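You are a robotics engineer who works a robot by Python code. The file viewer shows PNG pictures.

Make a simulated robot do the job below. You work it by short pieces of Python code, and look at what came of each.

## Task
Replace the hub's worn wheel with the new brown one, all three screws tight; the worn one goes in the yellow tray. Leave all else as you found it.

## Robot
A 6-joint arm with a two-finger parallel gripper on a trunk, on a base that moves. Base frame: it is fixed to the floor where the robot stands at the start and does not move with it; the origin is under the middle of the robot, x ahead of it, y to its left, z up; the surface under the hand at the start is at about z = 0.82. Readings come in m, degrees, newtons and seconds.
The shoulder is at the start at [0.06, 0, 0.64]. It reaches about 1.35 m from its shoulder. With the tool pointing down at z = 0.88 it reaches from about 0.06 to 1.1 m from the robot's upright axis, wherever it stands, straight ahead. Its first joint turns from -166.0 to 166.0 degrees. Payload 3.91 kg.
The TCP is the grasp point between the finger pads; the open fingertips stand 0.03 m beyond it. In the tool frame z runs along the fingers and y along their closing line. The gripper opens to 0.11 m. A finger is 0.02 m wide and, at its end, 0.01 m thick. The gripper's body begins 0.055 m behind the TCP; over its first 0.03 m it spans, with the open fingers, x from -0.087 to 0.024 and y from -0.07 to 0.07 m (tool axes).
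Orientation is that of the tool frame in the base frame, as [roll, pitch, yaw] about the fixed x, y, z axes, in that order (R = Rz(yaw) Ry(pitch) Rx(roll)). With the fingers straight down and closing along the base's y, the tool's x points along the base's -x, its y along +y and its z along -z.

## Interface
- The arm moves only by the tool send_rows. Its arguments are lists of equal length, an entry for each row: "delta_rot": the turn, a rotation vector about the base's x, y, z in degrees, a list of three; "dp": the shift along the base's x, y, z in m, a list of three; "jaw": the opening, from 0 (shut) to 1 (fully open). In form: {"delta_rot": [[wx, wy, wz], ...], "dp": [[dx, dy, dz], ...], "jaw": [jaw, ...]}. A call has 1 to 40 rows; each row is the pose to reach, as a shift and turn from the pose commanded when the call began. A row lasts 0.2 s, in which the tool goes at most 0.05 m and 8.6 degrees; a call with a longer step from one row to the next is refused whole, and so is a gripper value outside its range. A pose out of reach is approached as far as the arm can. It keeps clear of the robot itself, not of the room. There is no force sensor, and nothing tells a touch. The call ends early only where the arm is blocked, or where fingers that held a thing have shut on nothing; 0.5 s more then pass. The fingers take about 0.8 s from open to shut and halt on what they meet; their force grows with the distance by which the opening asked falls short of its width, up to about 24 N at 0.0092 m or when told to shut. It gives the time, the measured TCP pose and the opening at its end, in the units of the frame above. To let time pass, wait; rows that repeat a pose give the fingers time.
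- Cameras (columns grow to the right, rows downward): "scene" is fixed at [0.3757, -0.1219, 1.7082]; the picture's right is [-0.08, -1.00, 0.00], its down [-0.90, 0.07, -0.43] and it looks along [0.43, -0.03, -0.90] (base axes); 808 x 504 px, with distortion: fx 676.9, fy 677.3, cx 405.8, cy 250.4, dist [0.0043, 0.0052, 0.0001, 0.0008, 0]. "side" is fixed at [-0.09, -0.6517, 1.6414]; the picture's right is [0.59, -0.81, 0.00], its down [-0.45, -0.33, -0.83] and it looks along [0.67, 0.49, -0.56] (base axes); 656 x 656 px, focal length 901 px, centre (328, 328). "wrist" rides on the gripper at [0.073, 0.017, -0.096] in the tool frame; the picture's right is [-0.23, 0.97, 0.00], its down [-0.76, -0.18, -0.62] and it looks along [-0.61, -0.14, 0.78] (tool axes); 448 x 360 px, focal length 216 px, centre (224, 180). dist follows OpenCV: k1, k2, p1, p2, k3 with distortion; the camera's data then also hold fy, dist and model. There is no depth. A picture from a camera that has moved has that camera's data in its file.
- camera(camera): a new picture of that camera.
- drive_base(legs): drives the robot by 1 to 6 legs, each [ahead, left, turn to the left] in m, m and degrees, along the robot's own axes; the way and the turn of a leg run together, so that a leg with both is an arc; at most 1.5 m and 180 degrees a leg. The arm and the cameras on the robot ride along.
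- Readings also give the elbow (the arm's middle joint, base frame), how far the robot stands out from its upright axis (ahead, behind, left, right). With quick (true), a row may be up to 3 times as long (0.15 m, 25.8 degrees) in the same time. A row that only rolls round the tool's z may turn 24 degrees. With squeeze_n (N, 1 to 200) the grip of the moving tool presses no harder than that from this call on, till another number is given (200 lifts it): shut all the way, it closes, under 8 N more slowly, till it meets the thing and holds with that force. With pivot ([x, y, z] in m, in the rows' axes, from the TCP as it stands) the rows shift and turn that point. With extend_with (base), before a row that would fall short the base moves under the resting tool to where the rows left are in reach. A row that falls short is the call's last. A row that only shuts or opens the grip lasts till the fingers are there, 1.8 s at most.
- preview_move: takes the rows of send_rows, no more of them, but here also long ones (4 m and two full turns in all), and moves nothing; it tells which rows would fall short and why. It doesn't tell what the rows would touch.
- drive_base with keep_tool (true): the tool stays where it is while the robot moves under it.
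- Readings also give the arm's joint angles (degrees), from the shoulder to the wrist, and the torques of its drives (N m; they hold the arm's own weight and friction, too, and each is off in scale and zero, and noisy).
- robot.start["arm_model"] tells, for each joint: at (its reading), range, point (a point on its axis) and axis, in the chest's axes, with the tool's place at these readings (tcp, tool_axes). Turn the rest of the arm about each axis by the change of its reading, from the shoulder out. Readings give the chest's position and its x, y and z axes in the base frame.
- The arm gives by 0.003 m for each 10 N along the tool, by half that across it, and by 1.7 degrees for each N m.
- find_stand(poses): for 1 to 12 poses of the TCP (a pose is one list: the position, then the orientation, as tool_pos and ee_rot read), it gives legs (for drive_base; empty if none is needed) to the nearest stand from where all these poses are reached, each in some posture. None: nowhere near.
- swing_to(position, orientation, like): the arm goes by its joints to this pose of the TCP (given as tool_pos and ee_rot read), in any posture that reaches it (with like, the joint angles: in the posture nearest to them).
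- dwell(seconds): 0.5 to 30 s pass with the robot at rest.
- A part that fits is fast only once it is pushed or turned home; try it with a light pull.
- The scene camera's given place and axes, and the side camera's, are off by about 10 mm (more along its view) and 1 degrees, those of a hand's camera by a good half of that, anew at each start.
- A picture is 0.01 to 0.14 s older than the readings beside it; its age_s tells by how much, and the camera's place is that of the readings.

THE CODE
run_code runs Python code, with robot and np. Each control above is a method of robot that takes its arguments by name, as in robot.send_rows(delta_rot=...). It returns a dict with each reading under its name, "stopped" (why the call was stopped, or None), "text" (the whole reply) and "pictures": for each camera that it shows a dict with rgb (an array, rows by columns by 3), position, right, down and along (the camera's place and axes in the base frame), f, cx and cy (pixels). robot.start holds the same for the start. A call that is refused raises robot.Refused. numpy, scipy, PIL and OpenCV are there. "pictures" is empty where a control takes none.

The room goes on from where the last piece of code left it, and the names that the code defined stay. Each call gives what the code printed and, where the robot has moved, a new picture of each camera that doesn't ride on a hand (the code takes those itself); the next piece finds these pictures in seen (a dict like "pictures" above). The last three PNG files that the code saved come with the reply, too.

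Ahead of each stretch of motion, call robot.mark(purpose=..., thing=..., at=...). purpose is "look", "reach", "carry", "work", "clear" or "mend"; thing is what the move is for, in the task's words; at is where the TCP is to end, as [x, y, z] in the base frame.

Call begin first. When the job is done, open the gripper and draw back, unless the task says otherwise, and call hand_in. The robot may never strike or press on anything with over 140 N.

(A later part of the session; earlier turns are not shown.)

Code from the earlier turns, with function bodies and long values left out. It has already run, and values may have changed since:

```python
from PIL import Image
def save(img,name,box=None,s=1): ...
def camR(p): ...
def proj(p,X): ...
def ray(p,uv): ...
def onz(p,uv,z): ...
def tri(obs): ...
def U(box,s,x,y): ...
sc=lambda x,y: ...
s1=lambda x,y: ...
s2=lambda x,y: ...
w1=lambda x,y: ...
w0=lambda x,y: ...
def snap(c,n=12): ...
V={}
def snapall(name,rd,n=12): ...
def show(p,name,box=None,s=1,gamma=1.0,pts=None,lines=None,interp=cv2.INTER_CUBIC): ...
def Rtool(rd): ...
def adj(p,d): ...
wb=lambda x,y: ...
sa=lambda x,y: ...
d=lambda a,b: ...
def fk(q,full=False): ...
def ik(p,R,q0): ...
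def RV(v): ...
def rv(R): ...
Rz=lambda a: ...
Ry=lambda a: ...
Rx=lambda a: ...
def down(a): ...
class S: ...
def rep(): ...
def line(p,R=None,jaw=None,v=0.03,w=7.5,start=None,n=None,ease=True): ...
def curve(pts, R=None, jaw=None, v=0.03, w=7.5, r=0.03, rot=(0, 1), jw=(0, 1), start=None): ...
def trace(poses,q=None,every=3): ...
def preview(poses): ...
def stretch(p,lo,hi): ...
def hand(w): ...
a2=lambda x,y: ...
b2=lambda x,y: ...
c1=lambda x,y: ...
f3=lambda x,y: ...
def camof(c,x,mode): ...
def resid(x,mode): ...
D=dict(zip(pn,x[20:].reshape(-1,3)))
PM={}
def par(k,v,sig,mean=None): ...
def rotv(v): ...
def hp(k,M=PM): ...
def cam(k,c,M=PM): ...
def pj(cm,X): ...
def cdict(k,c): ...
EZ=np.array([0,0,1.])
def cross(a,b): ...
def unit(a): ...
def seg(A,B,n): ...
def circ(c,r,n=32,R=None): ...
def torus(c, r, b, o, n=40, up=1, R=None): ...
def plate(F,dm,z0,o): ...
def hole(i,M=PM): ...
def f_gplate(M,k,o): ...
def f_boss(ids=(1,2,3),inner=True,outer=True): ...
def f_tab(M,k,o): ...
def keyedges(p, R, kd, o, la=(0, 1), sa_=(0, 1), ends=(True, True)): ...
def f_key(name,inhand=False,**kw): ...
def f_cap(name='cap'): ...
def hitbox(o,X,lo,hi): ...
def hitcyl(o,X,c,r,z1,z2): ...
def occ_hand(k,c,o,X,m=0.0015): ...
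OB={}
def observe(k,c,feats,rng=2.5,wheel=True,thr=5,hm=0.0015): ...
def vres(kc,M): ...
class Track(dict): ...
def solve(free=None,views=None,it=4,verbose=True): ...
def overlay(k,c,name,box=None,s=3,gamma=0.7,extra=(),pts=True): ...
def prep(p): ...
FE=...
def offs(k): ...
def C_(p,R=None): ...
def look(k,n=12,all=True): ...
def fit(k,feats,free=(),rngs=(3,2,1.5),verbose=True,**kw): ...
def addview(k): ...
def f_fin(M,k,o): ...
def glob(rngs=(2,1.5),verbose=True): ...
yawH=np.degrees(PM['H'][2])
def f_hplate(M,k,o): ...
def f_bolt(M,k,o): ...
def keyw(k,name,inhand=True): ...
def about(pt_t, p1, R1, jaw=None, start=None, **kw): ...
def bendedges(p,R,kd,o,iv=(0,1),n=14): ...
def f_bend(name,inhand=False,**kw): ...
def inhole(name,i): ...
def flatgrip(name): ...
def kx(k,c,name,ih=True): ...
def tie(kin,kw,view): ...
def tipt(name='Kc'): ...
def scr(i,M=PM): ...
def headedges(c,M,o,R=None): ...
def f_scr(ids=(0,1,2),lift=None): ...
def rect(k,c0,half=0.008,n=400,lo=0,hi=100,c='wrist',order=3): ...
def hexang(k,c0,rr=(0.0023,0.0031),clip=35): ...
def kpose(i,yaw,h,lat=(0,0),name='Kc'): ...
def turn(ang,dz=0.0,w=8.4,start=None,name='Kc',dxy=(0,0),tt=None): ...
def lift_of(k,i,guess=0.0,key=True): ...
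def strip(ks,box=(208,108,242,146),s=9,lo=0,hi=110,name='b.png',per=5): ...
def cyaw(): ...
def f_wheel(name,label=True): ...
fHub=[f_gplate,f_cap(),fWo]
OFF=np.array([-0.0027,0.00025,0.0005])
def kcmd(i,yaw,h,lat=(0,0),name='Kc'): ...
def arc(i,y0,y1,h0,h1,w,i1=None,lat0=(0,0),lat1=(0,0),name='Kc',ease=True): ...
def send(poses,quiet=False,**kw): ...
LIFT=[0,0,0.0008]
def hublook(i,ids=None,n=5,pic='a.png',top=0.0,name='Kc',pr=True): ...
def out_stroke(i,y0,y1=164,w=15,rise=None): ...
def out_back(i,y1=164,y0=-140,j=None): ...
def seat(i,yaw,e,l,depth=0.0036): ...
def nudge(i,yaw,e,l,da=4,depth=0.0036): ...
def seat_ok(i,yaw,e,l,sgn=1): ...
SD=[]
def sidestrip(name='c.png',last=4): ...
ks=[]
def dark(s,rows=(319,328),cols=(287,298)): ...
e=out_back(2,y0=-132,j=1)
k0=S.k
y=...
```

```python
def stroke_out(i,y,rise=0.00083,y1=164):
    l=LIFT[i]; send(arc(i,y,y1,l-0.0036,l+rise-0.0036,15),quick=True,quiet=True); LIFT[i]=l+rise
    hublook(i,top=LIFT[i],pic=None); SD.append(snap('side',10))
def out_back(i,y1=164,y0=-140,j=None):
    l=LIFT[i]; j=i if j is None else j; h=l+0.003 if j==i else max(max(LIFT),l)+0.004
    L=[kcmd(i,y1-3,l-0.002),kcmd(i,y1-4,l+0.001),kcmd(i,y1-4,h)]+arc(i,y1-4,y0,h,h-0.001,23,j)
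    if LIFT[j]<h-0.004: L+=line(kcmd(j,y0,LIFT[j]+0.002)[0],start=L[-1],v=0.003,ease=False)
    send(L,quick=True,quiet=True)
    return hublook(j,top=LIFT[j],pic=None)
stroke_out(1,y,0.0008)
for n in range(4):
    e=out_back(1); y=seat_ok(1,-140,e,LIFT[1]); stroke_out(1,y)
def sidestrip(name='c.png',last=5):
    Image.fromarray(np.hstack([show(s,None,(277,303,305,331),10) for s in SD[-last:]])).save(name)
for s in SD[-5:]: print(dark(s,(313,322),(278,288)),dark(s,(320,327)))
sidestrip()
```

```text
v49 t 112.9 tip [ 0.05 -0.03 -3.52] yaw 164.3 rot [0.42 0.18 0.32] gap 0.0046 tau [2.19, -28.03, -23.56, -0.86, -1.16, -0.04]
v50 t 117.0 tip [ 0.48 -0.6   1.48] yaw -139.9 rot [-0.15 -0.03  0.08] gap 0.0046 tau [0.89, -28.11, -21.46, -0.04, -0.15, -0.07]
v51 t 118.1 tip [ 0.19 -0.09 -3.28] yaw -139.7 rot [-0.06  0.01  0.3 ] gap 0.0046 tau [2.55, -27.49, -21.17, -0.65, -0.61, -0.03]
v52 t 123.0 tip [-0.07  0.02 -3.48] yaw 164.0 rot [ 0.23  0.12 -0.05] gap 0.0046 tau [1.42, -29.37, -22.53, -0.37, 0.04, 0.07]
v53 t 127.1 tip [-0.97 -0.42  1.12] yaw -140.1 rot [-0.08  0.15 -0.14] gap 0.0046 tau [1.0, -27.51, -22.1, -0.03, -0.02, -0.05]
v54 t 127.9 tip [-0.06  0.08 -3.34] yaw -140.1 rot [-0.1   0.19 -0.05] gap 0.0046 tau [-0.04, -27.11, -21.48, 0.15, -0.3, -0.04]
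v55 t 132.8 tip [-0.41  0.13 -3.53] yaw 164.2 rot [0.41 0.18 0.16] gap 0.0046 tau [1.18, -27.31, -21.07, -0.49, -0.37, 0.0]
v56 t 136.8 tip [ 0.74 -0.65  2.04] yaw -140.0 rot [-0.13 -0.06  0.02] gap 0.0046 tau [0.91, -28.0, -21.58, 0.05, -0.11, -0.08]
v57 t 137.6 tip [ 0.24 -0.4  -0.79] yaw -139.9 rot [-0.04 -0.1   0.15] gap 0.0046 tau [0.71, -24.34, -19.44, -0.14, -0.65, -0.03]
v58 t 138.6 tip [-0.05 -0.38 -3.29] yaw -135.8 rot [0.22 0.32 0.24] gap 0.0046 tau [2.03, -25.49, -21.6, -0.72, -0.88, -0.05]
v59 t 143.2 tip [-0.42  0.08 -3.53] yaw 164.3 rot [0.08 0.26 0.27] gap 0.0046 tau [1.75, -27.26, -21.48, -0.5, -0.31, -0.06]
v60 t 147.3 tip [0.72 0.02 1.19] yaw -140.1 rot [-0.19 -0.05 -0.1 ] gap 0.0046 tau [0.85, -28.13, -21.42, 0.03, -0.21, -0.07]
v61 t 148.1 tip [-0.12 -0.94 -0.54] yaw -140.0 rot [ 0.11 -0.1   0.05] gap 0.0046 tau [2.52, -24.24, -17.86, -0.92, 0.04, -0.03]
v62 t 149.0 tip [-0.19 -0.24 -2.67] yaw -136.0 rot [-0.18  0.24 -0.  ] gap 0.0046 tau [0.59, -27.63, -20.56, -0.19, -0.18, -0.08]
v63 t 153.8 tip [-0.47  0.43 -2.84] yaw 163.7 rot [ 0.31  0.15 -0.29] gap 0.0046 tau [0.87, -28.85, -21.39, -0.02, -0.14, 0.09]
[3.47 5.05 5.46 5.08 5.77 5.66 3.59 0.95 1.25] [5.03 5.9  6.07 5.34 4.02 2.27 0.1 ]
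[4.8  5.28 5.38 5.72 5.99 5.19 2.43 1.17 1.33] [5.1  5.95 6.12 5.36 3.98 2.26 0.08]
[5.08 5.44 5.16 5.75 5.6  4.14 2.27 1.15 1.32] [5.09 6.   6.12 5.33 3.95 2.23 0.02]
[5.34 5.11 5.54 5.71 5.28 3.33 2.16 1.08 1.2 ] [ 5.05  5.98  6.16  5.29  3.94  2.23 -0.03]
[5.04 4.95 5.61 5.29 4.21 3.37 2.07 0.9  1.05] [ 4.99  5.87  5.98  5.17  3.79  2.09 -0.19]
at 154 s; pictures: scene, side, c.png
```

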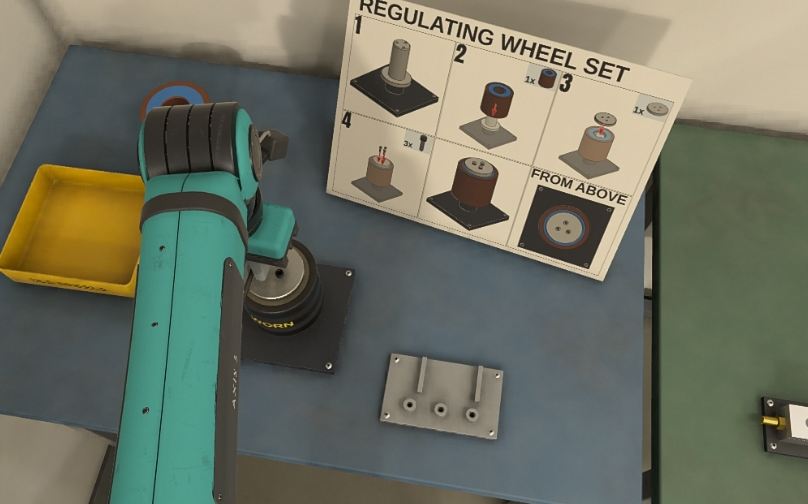

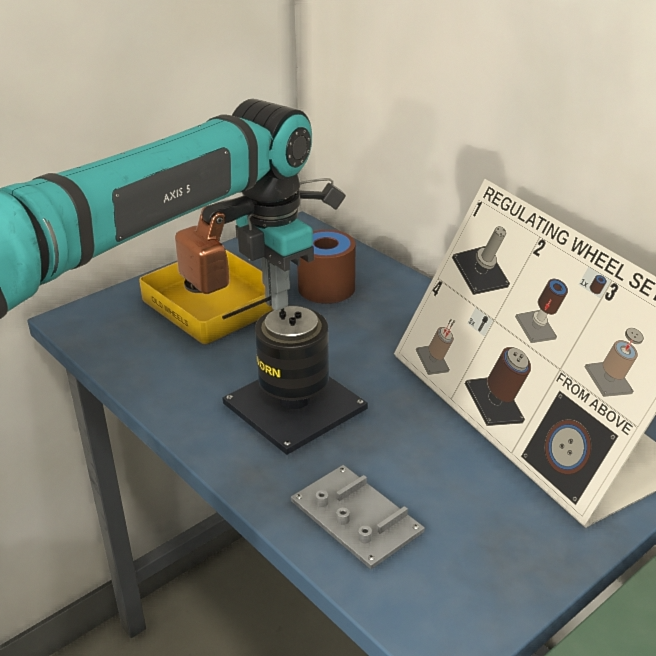

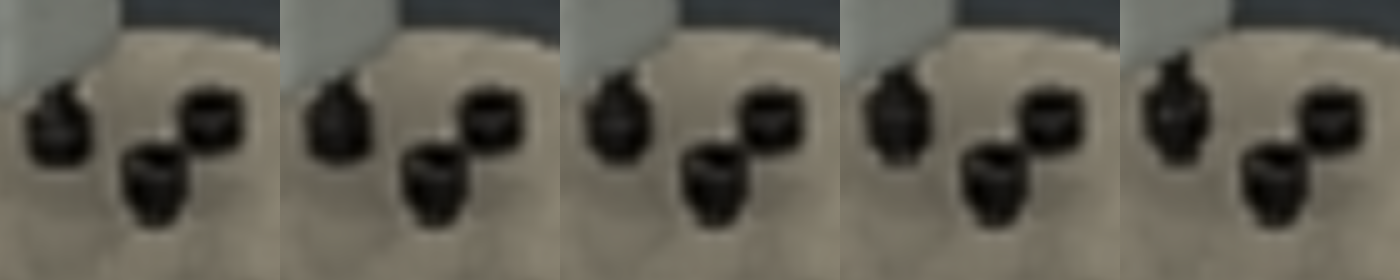

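```python
def sidelift(s,i,guess,top_only=True):
    V['tmp']=dict(V['v0']); V['tmp']['side']=s; PM['dtmp']=np.zeros(6); par('lift',guess,0.01)
    def f(M,k,o):
        (X,m,w),_=headedges(scr(i,M)+EZ*M['lift'][0],M,o); u=unit((o-scr(i,M))[:2]); return [(X,m&(unit((X-scr(i,M))[:,:2])@u<-0.75),1)]
    for rng in (1.5,1):
        observe('tmp','side',[f],rng); solve(['lift'],[('tmp','side')],verbose=False)
    OB.pop(('tmp','side')); PM.pop('dtmp'); V.pop('tmp'); return PM['lift'][0]
SB=[sidelift(V['v0']['side'],i,0) for i in range(3)]; print(np.round(SB,5))
def lifts(g=None):
    s=snap('side',16); SD.append(s); g=LIFT if g is None else g
    r=np.array([sidelift(s,i,g[i]+SB[i])-SB[i] for i in range(3)]); print('lifts mm',np.round(r*1000,2)); return r
def keyup(i,y1=164,sg=1,h=0.003):
    l=LIFT[i]; send([kcmd(i,y1-2*sg,l-0.002),kcmd(i,y1-3*sg,l+0.001),kcmd(i,y1-3*sg,l+h)],quiet=True)
def keyback(i,ya,y0,j,h):
    L=arc(i,ya,y0,h,h-0.001 if j==i else h,23,j)
    if LIFT[j]<h-0.0035: L+=line(kcmd(j,y0,LIFT[j]+0.002)[0],start=L[-1],v=0.003,ease=False)
    send(L,quick=True,quiet=True); return hublook(j,top=LIFT[j],pic=None)
OFF[1]-=0.0002
keyup(1,h=0.006); lifts(); print(dark(SD[-1],(313,322),(278,288))); sidestrip(last=3)
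```

```text
[-0.0009 -0.0008 -0.0009]
lifts mm [-0.    4.05  4.13]
[5.41 4.66 5.03 4.91 3.83 3.24 1.94 0.7  0.82]
at 155 s; pictures: scene, side, c.png
```

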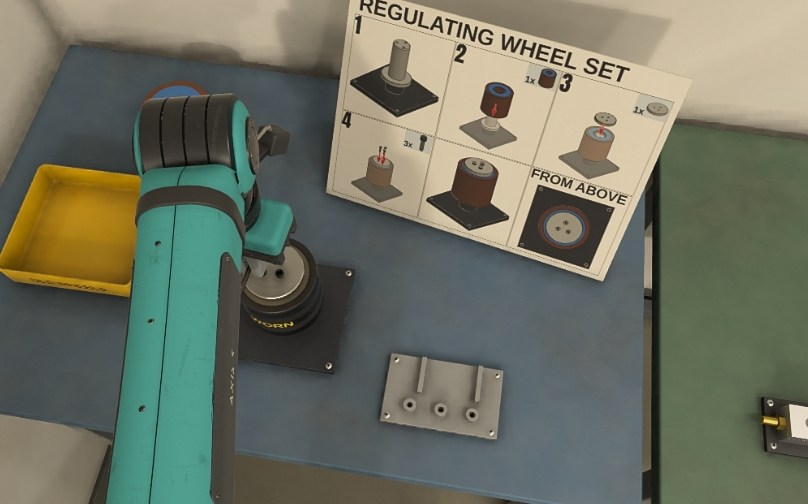

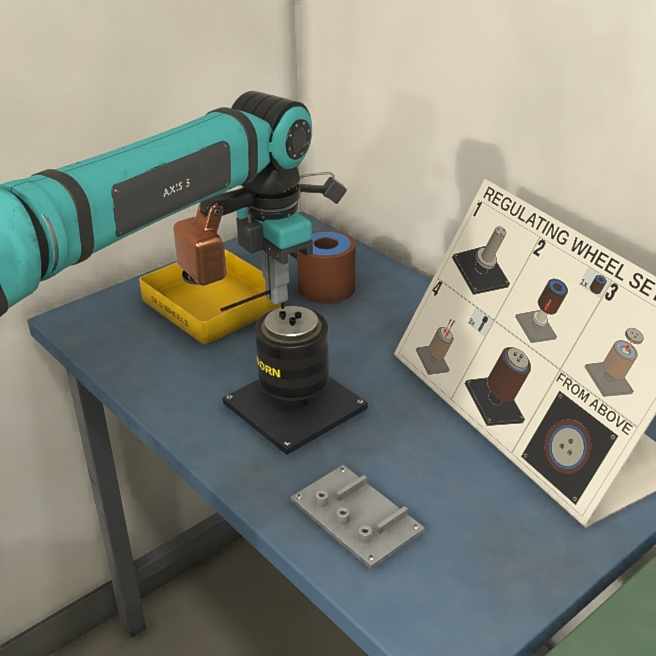

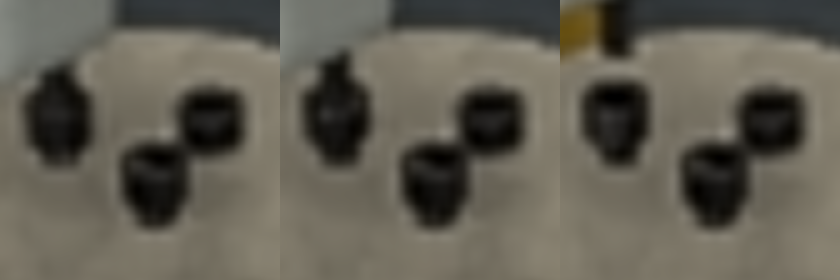

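```python
e=keyback(1,161,-138,1,LIFT[1]+0.0035); y=seat_ok(1,-138,e,LIFT[1]); stroke_out(1,y,rise=0.0005); LIFT[1]=0.0046
keyup(1,h=0.005); lifts(); 
for s in SD[-3:]: print(dark(s,(313,322),(278,288)))
sidestrip(last=3)
```

```text
v64 t 158.1 tip [ 0.15 -0.18  2.29] yaw -138.0 rot [ 0.05  0.19 -0.04] gap 0.0046 tau [0.85, -29.14, -21.44, 0.04, 0.03, -0.06]
v65 t 159.0 tip [ 0.08 -0.23 -3.  ] yaw -137.9 rot [0.05 0.29 0.08] gap 0.0046 tau [0.22, -28.84, -21.57, 0.01, -0.09, -0.02]
v66 t 163.8 tip [ 0.02 -0.14 -3.72] yaw 164.1 rot [ 0.12 -0.01  0.08] gap 0.0046 tau [1.47, -28.38, -22.57, -0.63, -0.58, 0.07]
lifts mm [0.   4.12 4.13]
[5.41 4.66 5.03 4.91 3.83 3.24 1.94 0.7  0.82]
[5.52 5.12 5.48 5.05 3.75 2.9  2.13 0.99 1.08]
[4.91 4.92 5.65 5.32 3.99 3.44 2.08 0.77 0.93]
at 165 s; pictures: scene, side, c.png
```

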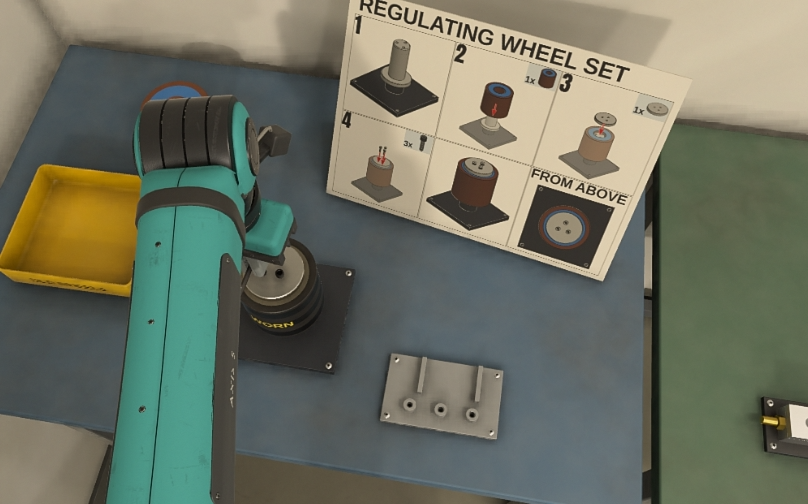

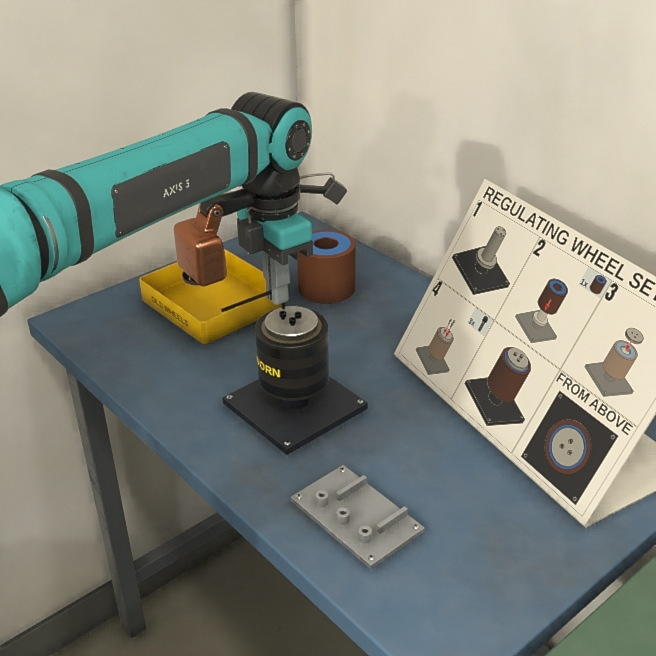

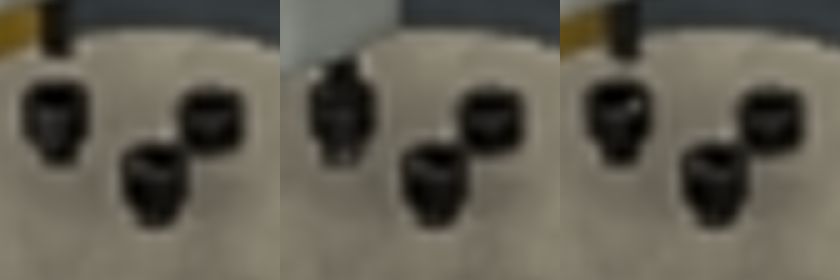

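```python
robot.mark(purpose='work',thing='screw (far), loosen with the hex key',at=[float(v) for v in kcmd(0,-132,-0.003)[0]+OFF])
LIFT[1]=LIFT[2]=0.0041
e=keyback(1,161,-132,0,0.009); y=seat_ok(0,-132,e,0); stroke_out(0,y,0.0008)
for n in range(4):
    e=out_back(0,y0=-138); y=seat_ok(0,-138,e,LIFT[0]); stroke_out(0,y)
keyup(0,h=0.006); lifts(); sidestrip()
```

```text
v67 t 168.5 tip [-0.14 -0.4   2.05] yaw -131.8 rot [0.08 0.07 0.24] gap 0.0046 tau [0.1, -30.17, -21.58, -0.12, -0.16, -0.04]
v68 t 169.4 tip [-0.25 -0.23 -3.21] yaw -131.7 rot [0.02 0.17 0.27] gap 0.0046 tau [-0.43, -28.77, -20.9, 0.09, -0.35, -0.02]
v69 t 174.2 tip [-0.27  0.24 -3.48] yaw 164.1 rot [0.05 0.19 0.09] gap 0.0046 tau [0.27, -28.59, -22.21, -0.17, -1.18, 0.0]
v70 t 178.1 tip [ 0.1  -0.78  2.11] yaw -137.8 rot [-0.02  0.03  0.21] gap 0.0046 tau [0.93, -29.25, -21.68, -0.01, -0.07, -0.07]
v71 t 179.1 tip [-0.34 -0.3  -3.05] yaw -137.8 rot [0.13 0.25 0.17] gap 0.0046 tau [0.91, -28.35, -21.5, -0.45, -0.46, -0.07]
v72 t 184.0 tip [-0.51  0.11 -3.43] yaw 164.3 rot [ 0.15 -0.25  0.29] gap 0.0046 tau [1.2, -31.2, -22.34, -0.57, 0.19, -0.02]
v73 t 187.9 tip [ 0.17 -0.65  2.42] yaw -137.7 rot [0.1  0.   0.29] gap 0.0046 tau [0.85, -30.27, -21.72, 0.02, 0.02, -0.04]
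v74 t 188.8 tip [-0.54 -0.47 -1.03] yaw -137.7 rot [ 0.27 -0.1   0.29] gap 0.0046 tau [2.01, -27.88, -19.12, -0.61, 0.41, -0.05]
v75 t 189.6 tip [-0.4  -0.34 -2.69] yaw -134.0 rot [0.02 0.09 0.  ] gap 0.0046 tau [0.37, -28.18, -20.12, -0.11, 0.06, -0.05]
v76 t 194.3 tip [-0.21  0.19 -3.51] yaw 164.1 rot [0.2  0.52 0.07] gap 0.0046 tau [1.08, -27.27, -22.51, -0.46, -1.26, -0.08]
v77 t 198.3 tip [ 1.14 -0.05  1.42] yaw -138.0 rot [-0.14  0.1  -0.03] gap 0.0046 tau [0.8, -30.1, -22.24, -0.02, -0.06, -0.04]
v78 t 199.3 tip [-0.06 -0.31 -3.01] yaw -137.9 rot [0.   0.49 0.09] gap 0.0046 tau [1.23, -27.4, -21.73, -0.41, -1.2, -0.04]
v79 t 204.1 tip [-0.78  0.26 -3.6 ] yaw 164.4 rot [0.21 0.27 0.37] gap 0.0046 tau [2.09, -28.56, -22.12, -0.44, -0.47, 0.05]
v80 t 208.0 tip [-0.78 -0.39  2.77] yaw -137.8 rot [-0.17 -0.02  0.23] gap 0.0046 tau [0.48, -29.93, -21.77, 0.0, 0.02, -0.03]
v81 t 209.1 tip [-0.51 -0.52 -2.91] yaw -138.2 rot [-0.19  0.17 -0.19] gap 0.0046 tau [0.4, -27.47, -21.8, 0.06, -0.61, -0.08]
v82 t 214.0 tip [-0.18  0.55 -3.54] yaw 164.3 rot [0.09 0.26 0.25] gap 0.0046 tau [-0.38, -28.74, -21.61, 0.17, -0.59, 0.02]
lifts mm [4.03 4.2  4.18]
at 215 s; pictures: scene, side, c.png
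```

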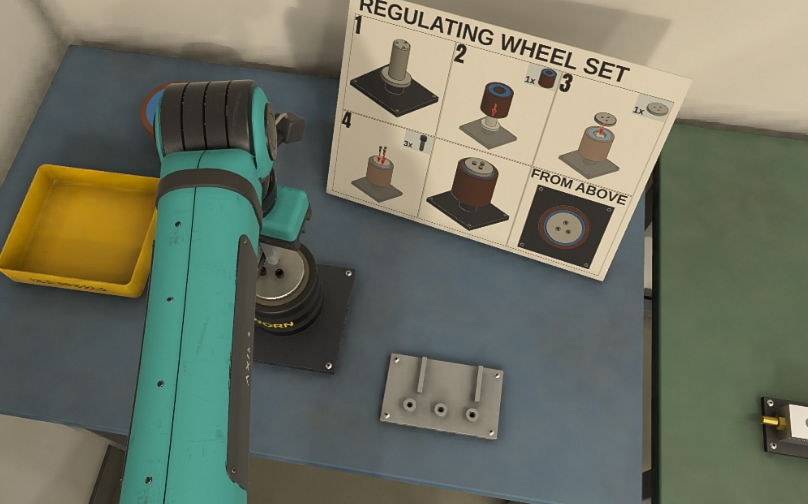

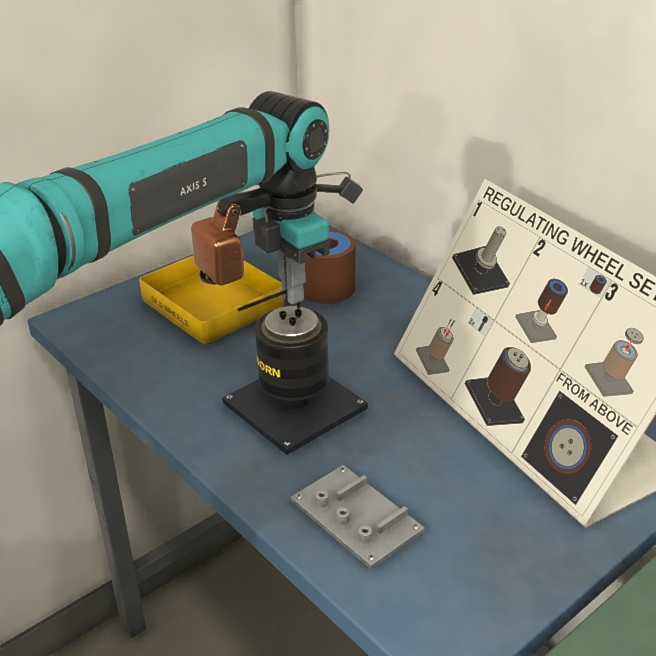

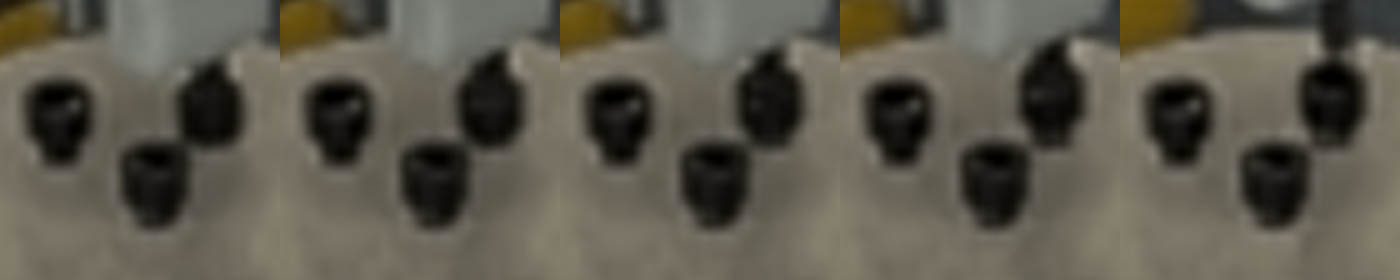

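```python
def hubclear(L,pts,top=0.981):
    m=1
    for p,R,j in L:
        X=p+np.array(pts)@R.T; dr=np.linalg.norm(X[:,:2]-PM['G'][:2],axis=1)-0.05; dz=X[:,2]-top
        m=min(m,np.maximum(dr,dz).min())
    return m
KP=[tipt()]+[[x,0,0.018] for x in np.linspace(0,-0.085,6)]
OFFH=np.array([-0.0023,0.0,0.0008])
Rk=down(yawH); pk=hole(2)+EZ*0.002-Rk@tipt()
L=curve([S.p+[-0.10,-0.125,-0.004],pk-OFFH+EZ*0.035,pk-OFFH],np.array([0,0,yawH-cyaw()]),v=0.02,w=8.4,r=0.06,rot=(0,.85))
print(len(L),hubclear(L,KP))
assert hubclear(L,KP)>0.003
robot.mark(purpose='carry',thing='hex key to the holder',at=[float(v) for v in pk-EZ*0.016])
send(L)
fHold=[f_hplate,f_gplate,f_boss((1,3)),f_bolt]
def holdlook(name='Kc',pic='a.png',feats=None,box=(170,80,290,190),all=False):
    S.n+=1; k='v%d'%S.n; look(k,8,all=all); fit(k,fHold if feats is None else feats,rngs=(4,2.5,1.5),verbose=False); FE.pop((k,'wrist')); offs(k); S.k=k
    p,R=hp(k); e=p+R@tipt(name)-hole(2); print(k,'tip-hole',np.round(e*1000,2))
    if pic: overlay(k,'wrist',pic,box,8,pts=False,extra=kx(k,'wrist',name)[3:6])
    return e
e=holdlook()
```

```text
25 0.0036094381615985327
t 220.4 pos [0.5601, -0.1938, 0.8906] err mm [-1.  -0.1 -0.7] rot err [-0.44 -0.1   0.09] gap 0.0046 
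   q [21.1, -4.3, 0.0, 113.6, -0.3, 70.5, -7.9] tau [0.83, -19.92, -0.43, -21.32, 0.07, -0.35, -0.08]
offset mm [-1.   -0.37 -0.19] [-0.37  0.02  0.01]
v83 tip-hole [ 1.28 -0.68  1.  ]
at 220 s; pictures: scene, side, a.png
```

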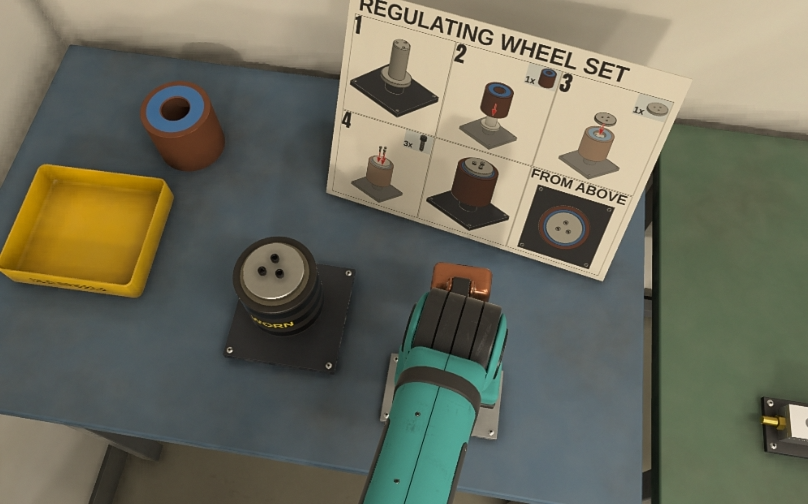

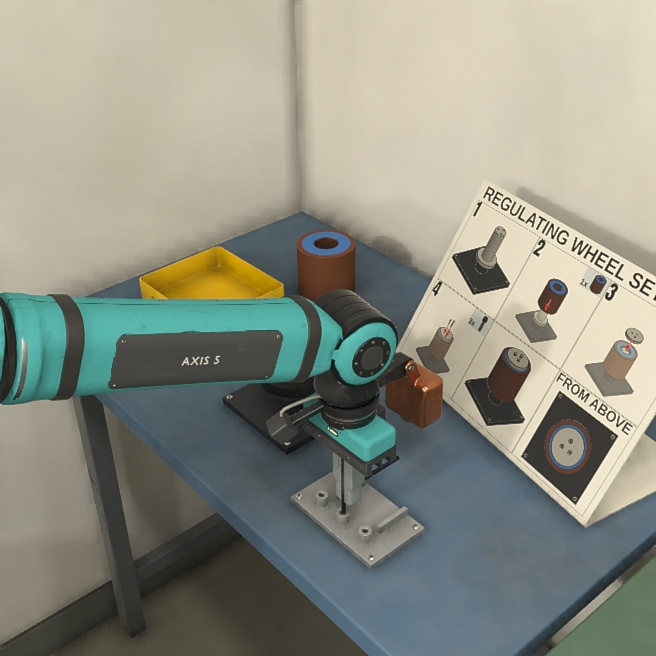

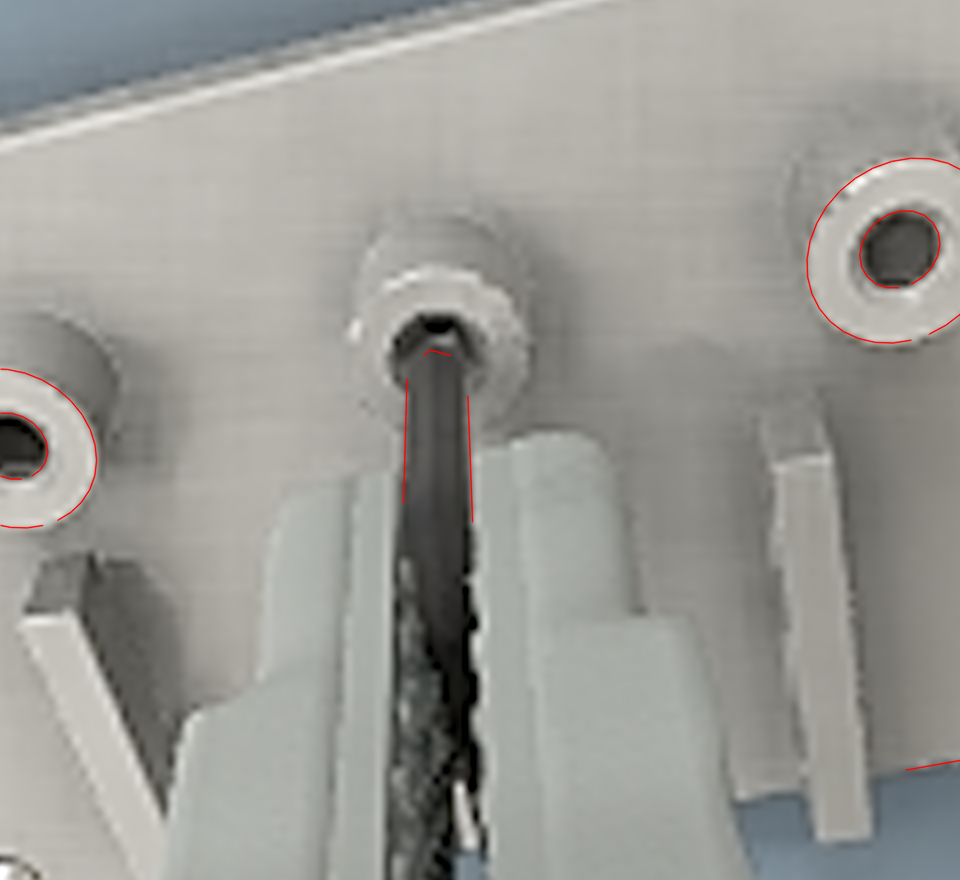

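```python
kpark=S.k
p1=S.p+[-0.0005,0.0003,0]
send([(p1-EZ*d_,S.R,0.0) for d_ in (0.0015,0.0035,0.0065,0.0105,0.014,0.0155)])
e=holdlook()
strip(['v13','v23','v42','v64','v80',kpark],s=12,per=3)
```

```text
t 221.9 pos [0.5589, -0.1943, 0.8779] err mm [-1.7 -0.9  2.1] rot err [-0.17 -0.27 -0.01] gap 0.0046 
   q [21.3, -4.3, 0.0, 114.9, 0.0, 68.8, -8.1] tau [2.12, -19.56, -0.03, -17.87, -0.73, 0.62, -0.08]
offset mm [-1.99 -0.7   2.08] [-0.18 -0.3  -0.03]
v84 tip-hole [  0.06  -0.54 -12.27]
at 222 s; pictures: scene, side, a.png, b.png
```

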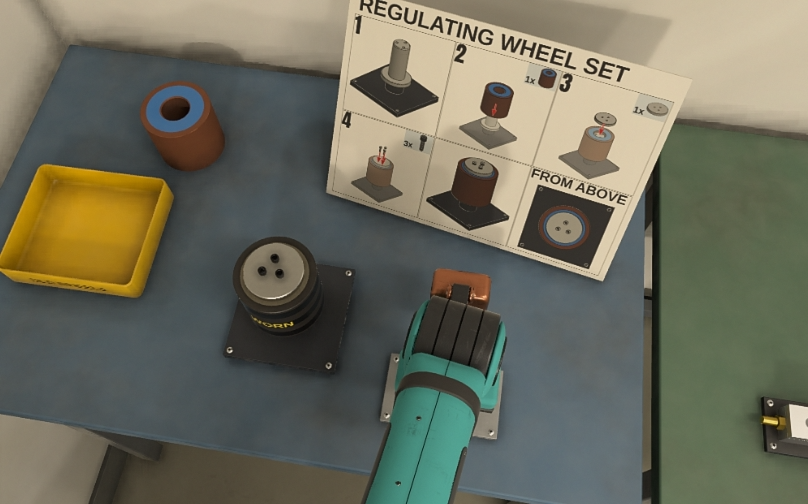

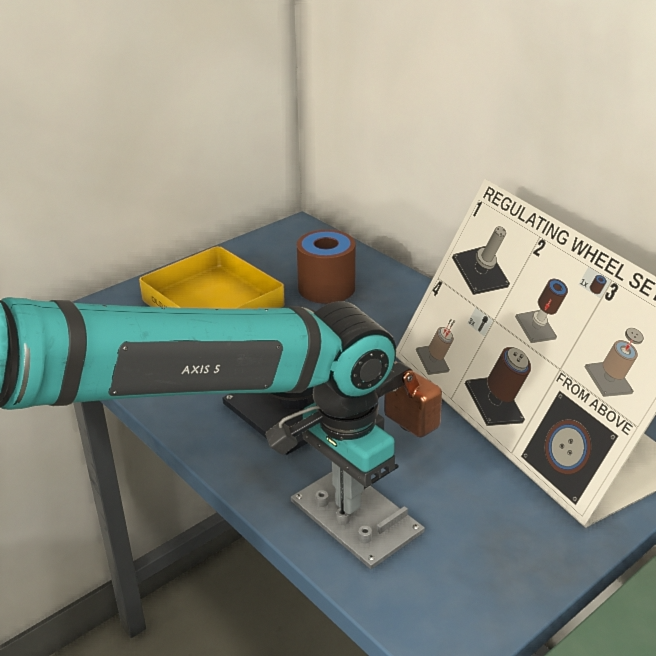

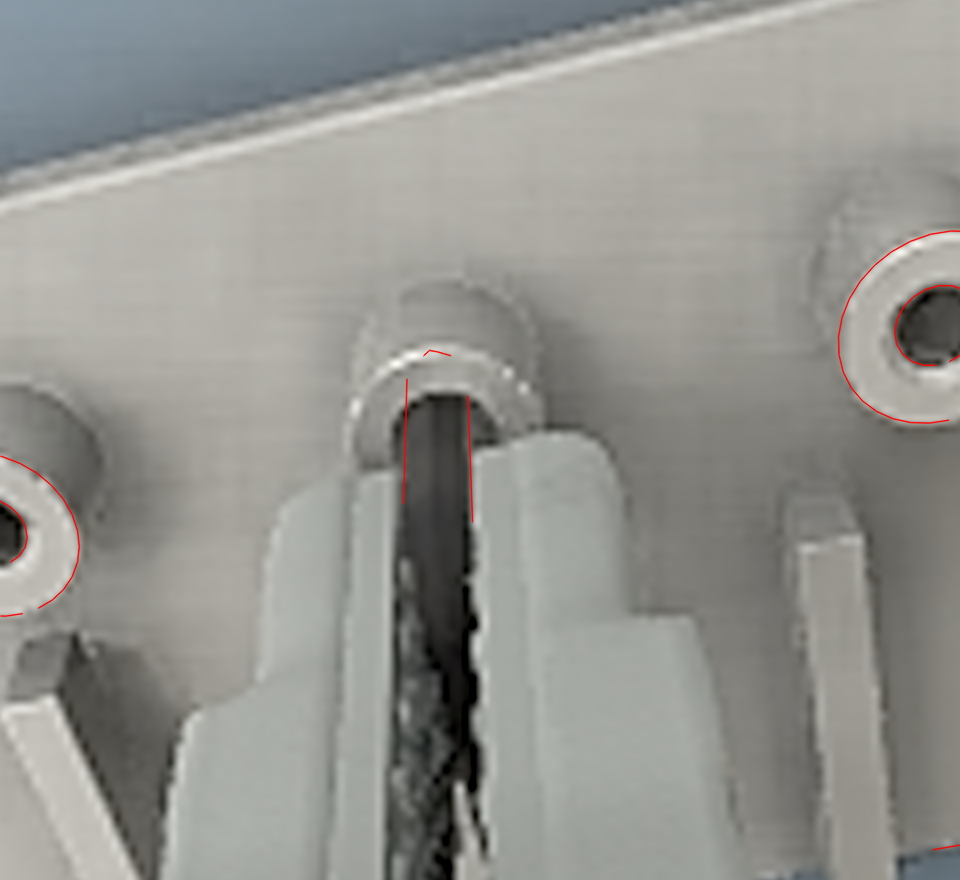

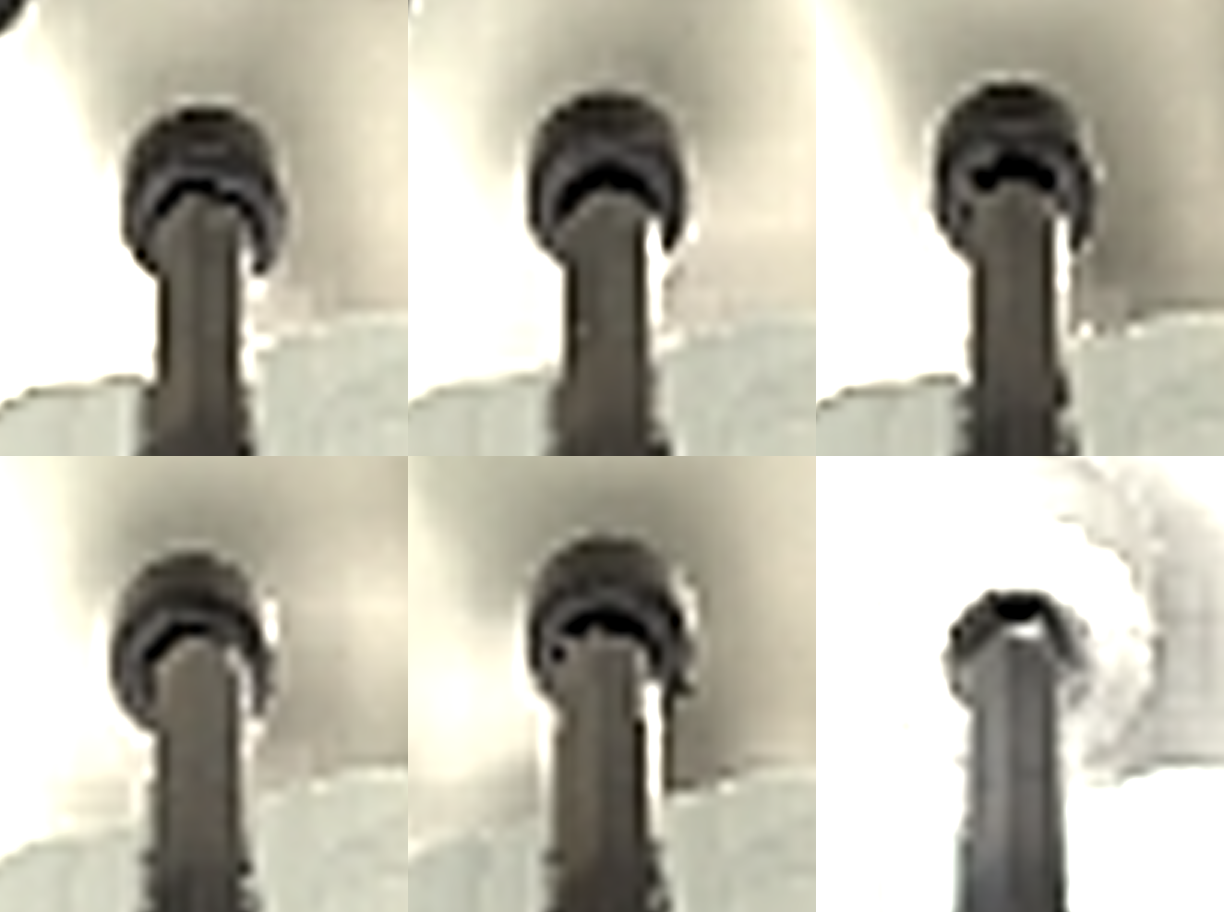

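```python
cs,cd=cdict('v2','scene'),cdict('v2','side')
for nm,a,b in [('trayFL',(37,163),(219,246)),('trayFR',(166,178),(285,285)),('trayNR',(130,287),(203,322)),('trayNL',(-8,268),(138,279)),('wheel',(175,109),(326,243)),('posterTL',(352,-10),(485,179))]:
    X,r=tri([(cs,np.array(a)),(cd,np.array(b))]); print(nm,X,np.round(r,1)); D[nm]=X
print(onz(cs,(160,441),0.82),onz(cs,(600,497),0.82))
yawG=np.degrees(PM['G'][2]); RG=down(yawG)
pcap=np.r_[PM['cap'][:2],0.9922]
robot.mark(purpose='clear',thing='hex key',at=[float(v) for v in S.p+OFFH+EZ*0.03])
L=[(S.p+[0,0.0005,0.001],S.R,0.14)]
L+=curve([S.p+EZ*0.10,pcap-OFF+[-0.09,-0.12,0.035],pcap-OFF+EZ*0.035,pcap-OFF+EZ*0.010],RG,jaw=0.8,start=L[-1],v=0.03,r=0.04,jw=(.1,.7))
FP=lambda j:[[x,s*(j*.055+y),0.03] for x in (-.01,.01) for s in (1,-1) for y in (0,.011)]
print([round(hubclear([l],FP(l[2])),3) for l in L])
```

```text
trayFL [0.9469 0.3667 0.8571] [ 0.5 -0.6 -1.   0.2]
trayFR [0.9025 0.175  0.8643] [-0.3  0.4  0.6 -0.2]
trayNR [0.7341 0.2064 0.8692] [ 0.2 -0.2 -0.3  0.1]
trayNL [0.7792 0.3994 0.8589] [ 0.2 -0.2 -0.4  0. ]
wheel [0.9882 0.1538 0.9116] [ 0.1 -0.1 -0.2  0.1]
posterTL [ 1.0198 -0.1127  1.0859] [ 0.6 -0.8 -1.   0.7]
[0.54   0.1665 0.82  ] [ 0.4355 -0.3788  0.82  ]
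[np.float64(0.167), np.float64(0.167), np.float64(0.166), np.float64(0.161), np.float64(0.148), np.float64(0.125), np.float64(0.097), np.float64(0.067), np.float64(0.036), np.float64(0.016), np.float64(0.016), np.float64(0.016), np.float64(0.015), np.float64(0.005), np.float64(-0.006)]
at 222 s; pictures: none, as the robot has not moved
```

```python
send(L[:1],quiet=True)
robot.mark(purpose='reach',thing='cap with its three screws',at=[float(v) for v in pcap])
send(L[1:])
def anylook(feats,free=(),n=10,all=False,rngs=(4,2.5,1.5),verbose=False):
    S.n+=1; k='v%d'%S.n; look(k,n,all=all); V[k]['cap']=S.capon; fit(k,feats,free,rngs=rngs,verbose=verbose); offs(k); S.k=k; return k
S.capon=True
k=anylook(fHub+[f_fin],all=True); kcap0=k
overlay(k,'wrist','a.png',(110,40,370,240),5,pts=False)
```

```text
t 226.3 pos [0.7023, 0.0012, 1.0001] err mm [-0.5  1.4 -1.6] rot err [-0.14 -0.17 -0.13] gap 0.0885 
   q [-0.1, 4.0, 0.0, 92.8, -0.2, 82.9, 13.2] tau [1.08, -29.44, -0.61, -21.91, 0.03, -0.38, -0.08]
offset mm [-2.1   0.74  0.17] [-0.18 -0.15 -0.19]
at 226 s; pictures: scene, side, a.png
```

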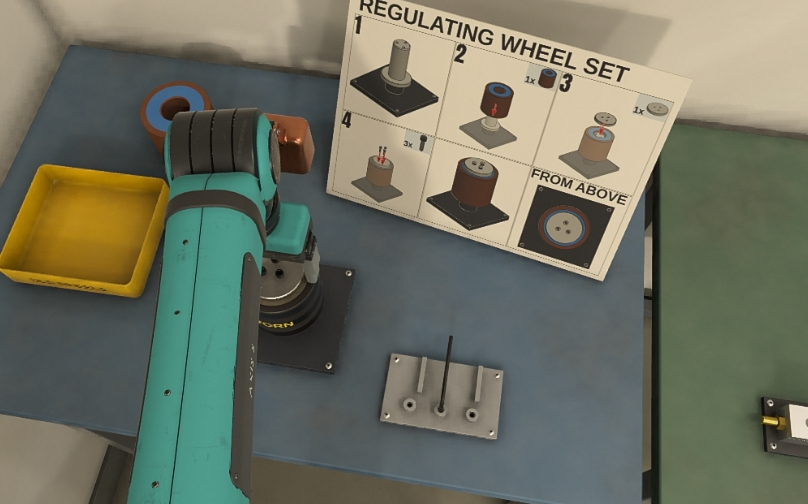

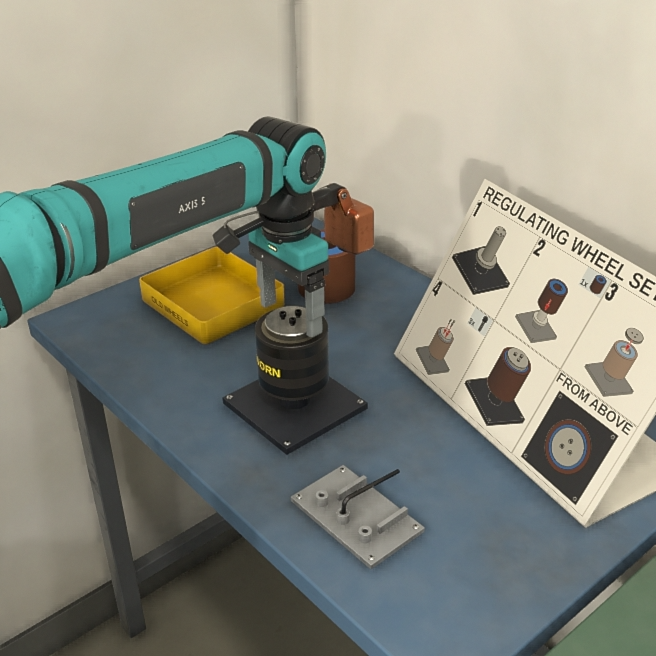

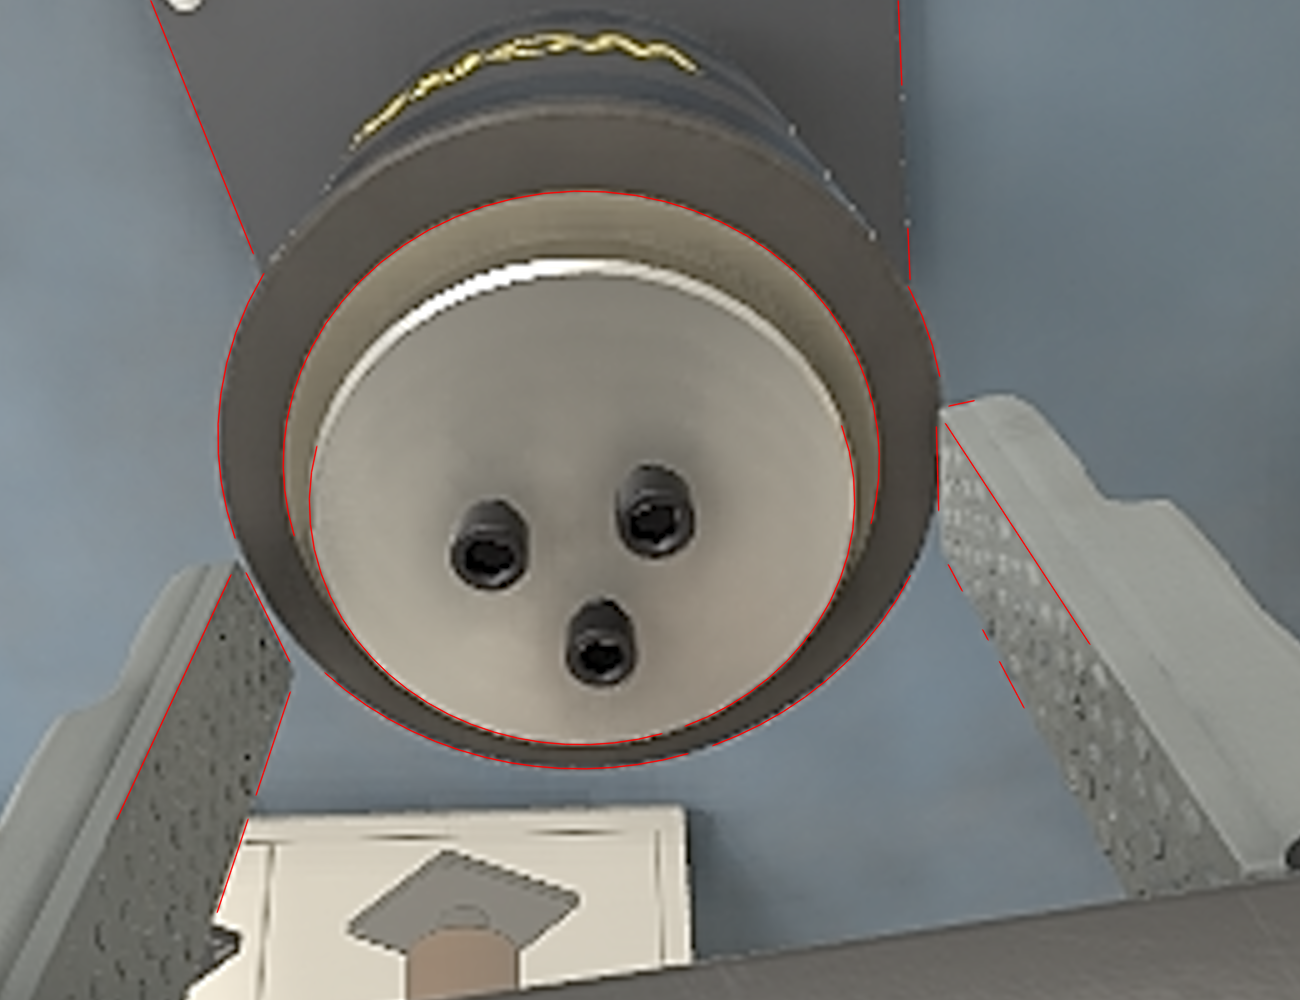

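```python
L=line(pcap-OFF-EZ*0.0003,RG,jaw=0.72,v=0.005); L+=[(L[-1][0],RG,0.0)]
send(L,squeeze_n=200)
k=anylook(fHub); kcap1=k
robot.mark(purpose='carry',thing='cap with its three screws',at=[0.70,-0.155,0.853])
send(line(S.p+EZ*0.007,v=0.0025))
fWo2=f_wheel('wo',label=False)
k=anylook([f_gplate,fWo2],all=True); kcap2=k
overlay(k,'wrist','a.png',(110,40,370,240),5,pts=False)
show(V[k]['side'],'b.png',(245,270,345,370),9)
```

```text
t 228.3 pos [0.6994, -0.0003, 0.9917] err mm [-3.4 -0.1  0.3] rot err [-0.12 -0.07 -0.13] gap 0.0719 
   q [0.0, 4.0, 0.0, 93.8, -0.1, 82.1, 13.2] tau [-0.02, -29.65, -0.53, -21.65, 0.36, -0.73, -0.07]
offset mm [-2.72 -0.04  0.62] [-0.14  0.02 -0.18]
t 229.6 pos [0.7018, -0.0014, 0.9956] err mm [-1.  -1.2 -2.8] rot err [-0.1   0.02 -0.13] gap 0.0719 
   q [0.1, 4.1, 0.0, 93.2, -0.1, 82.7, 13.1] tau [0.19, -32.67, -0.11, -24.77, -0.31, -0.61, -0.03]
offset mm [-1.64 -1.   -1.97] [-0.06  0.25 -0.18]
at 230 s; pictures: scene, side, a.png, b.png
```

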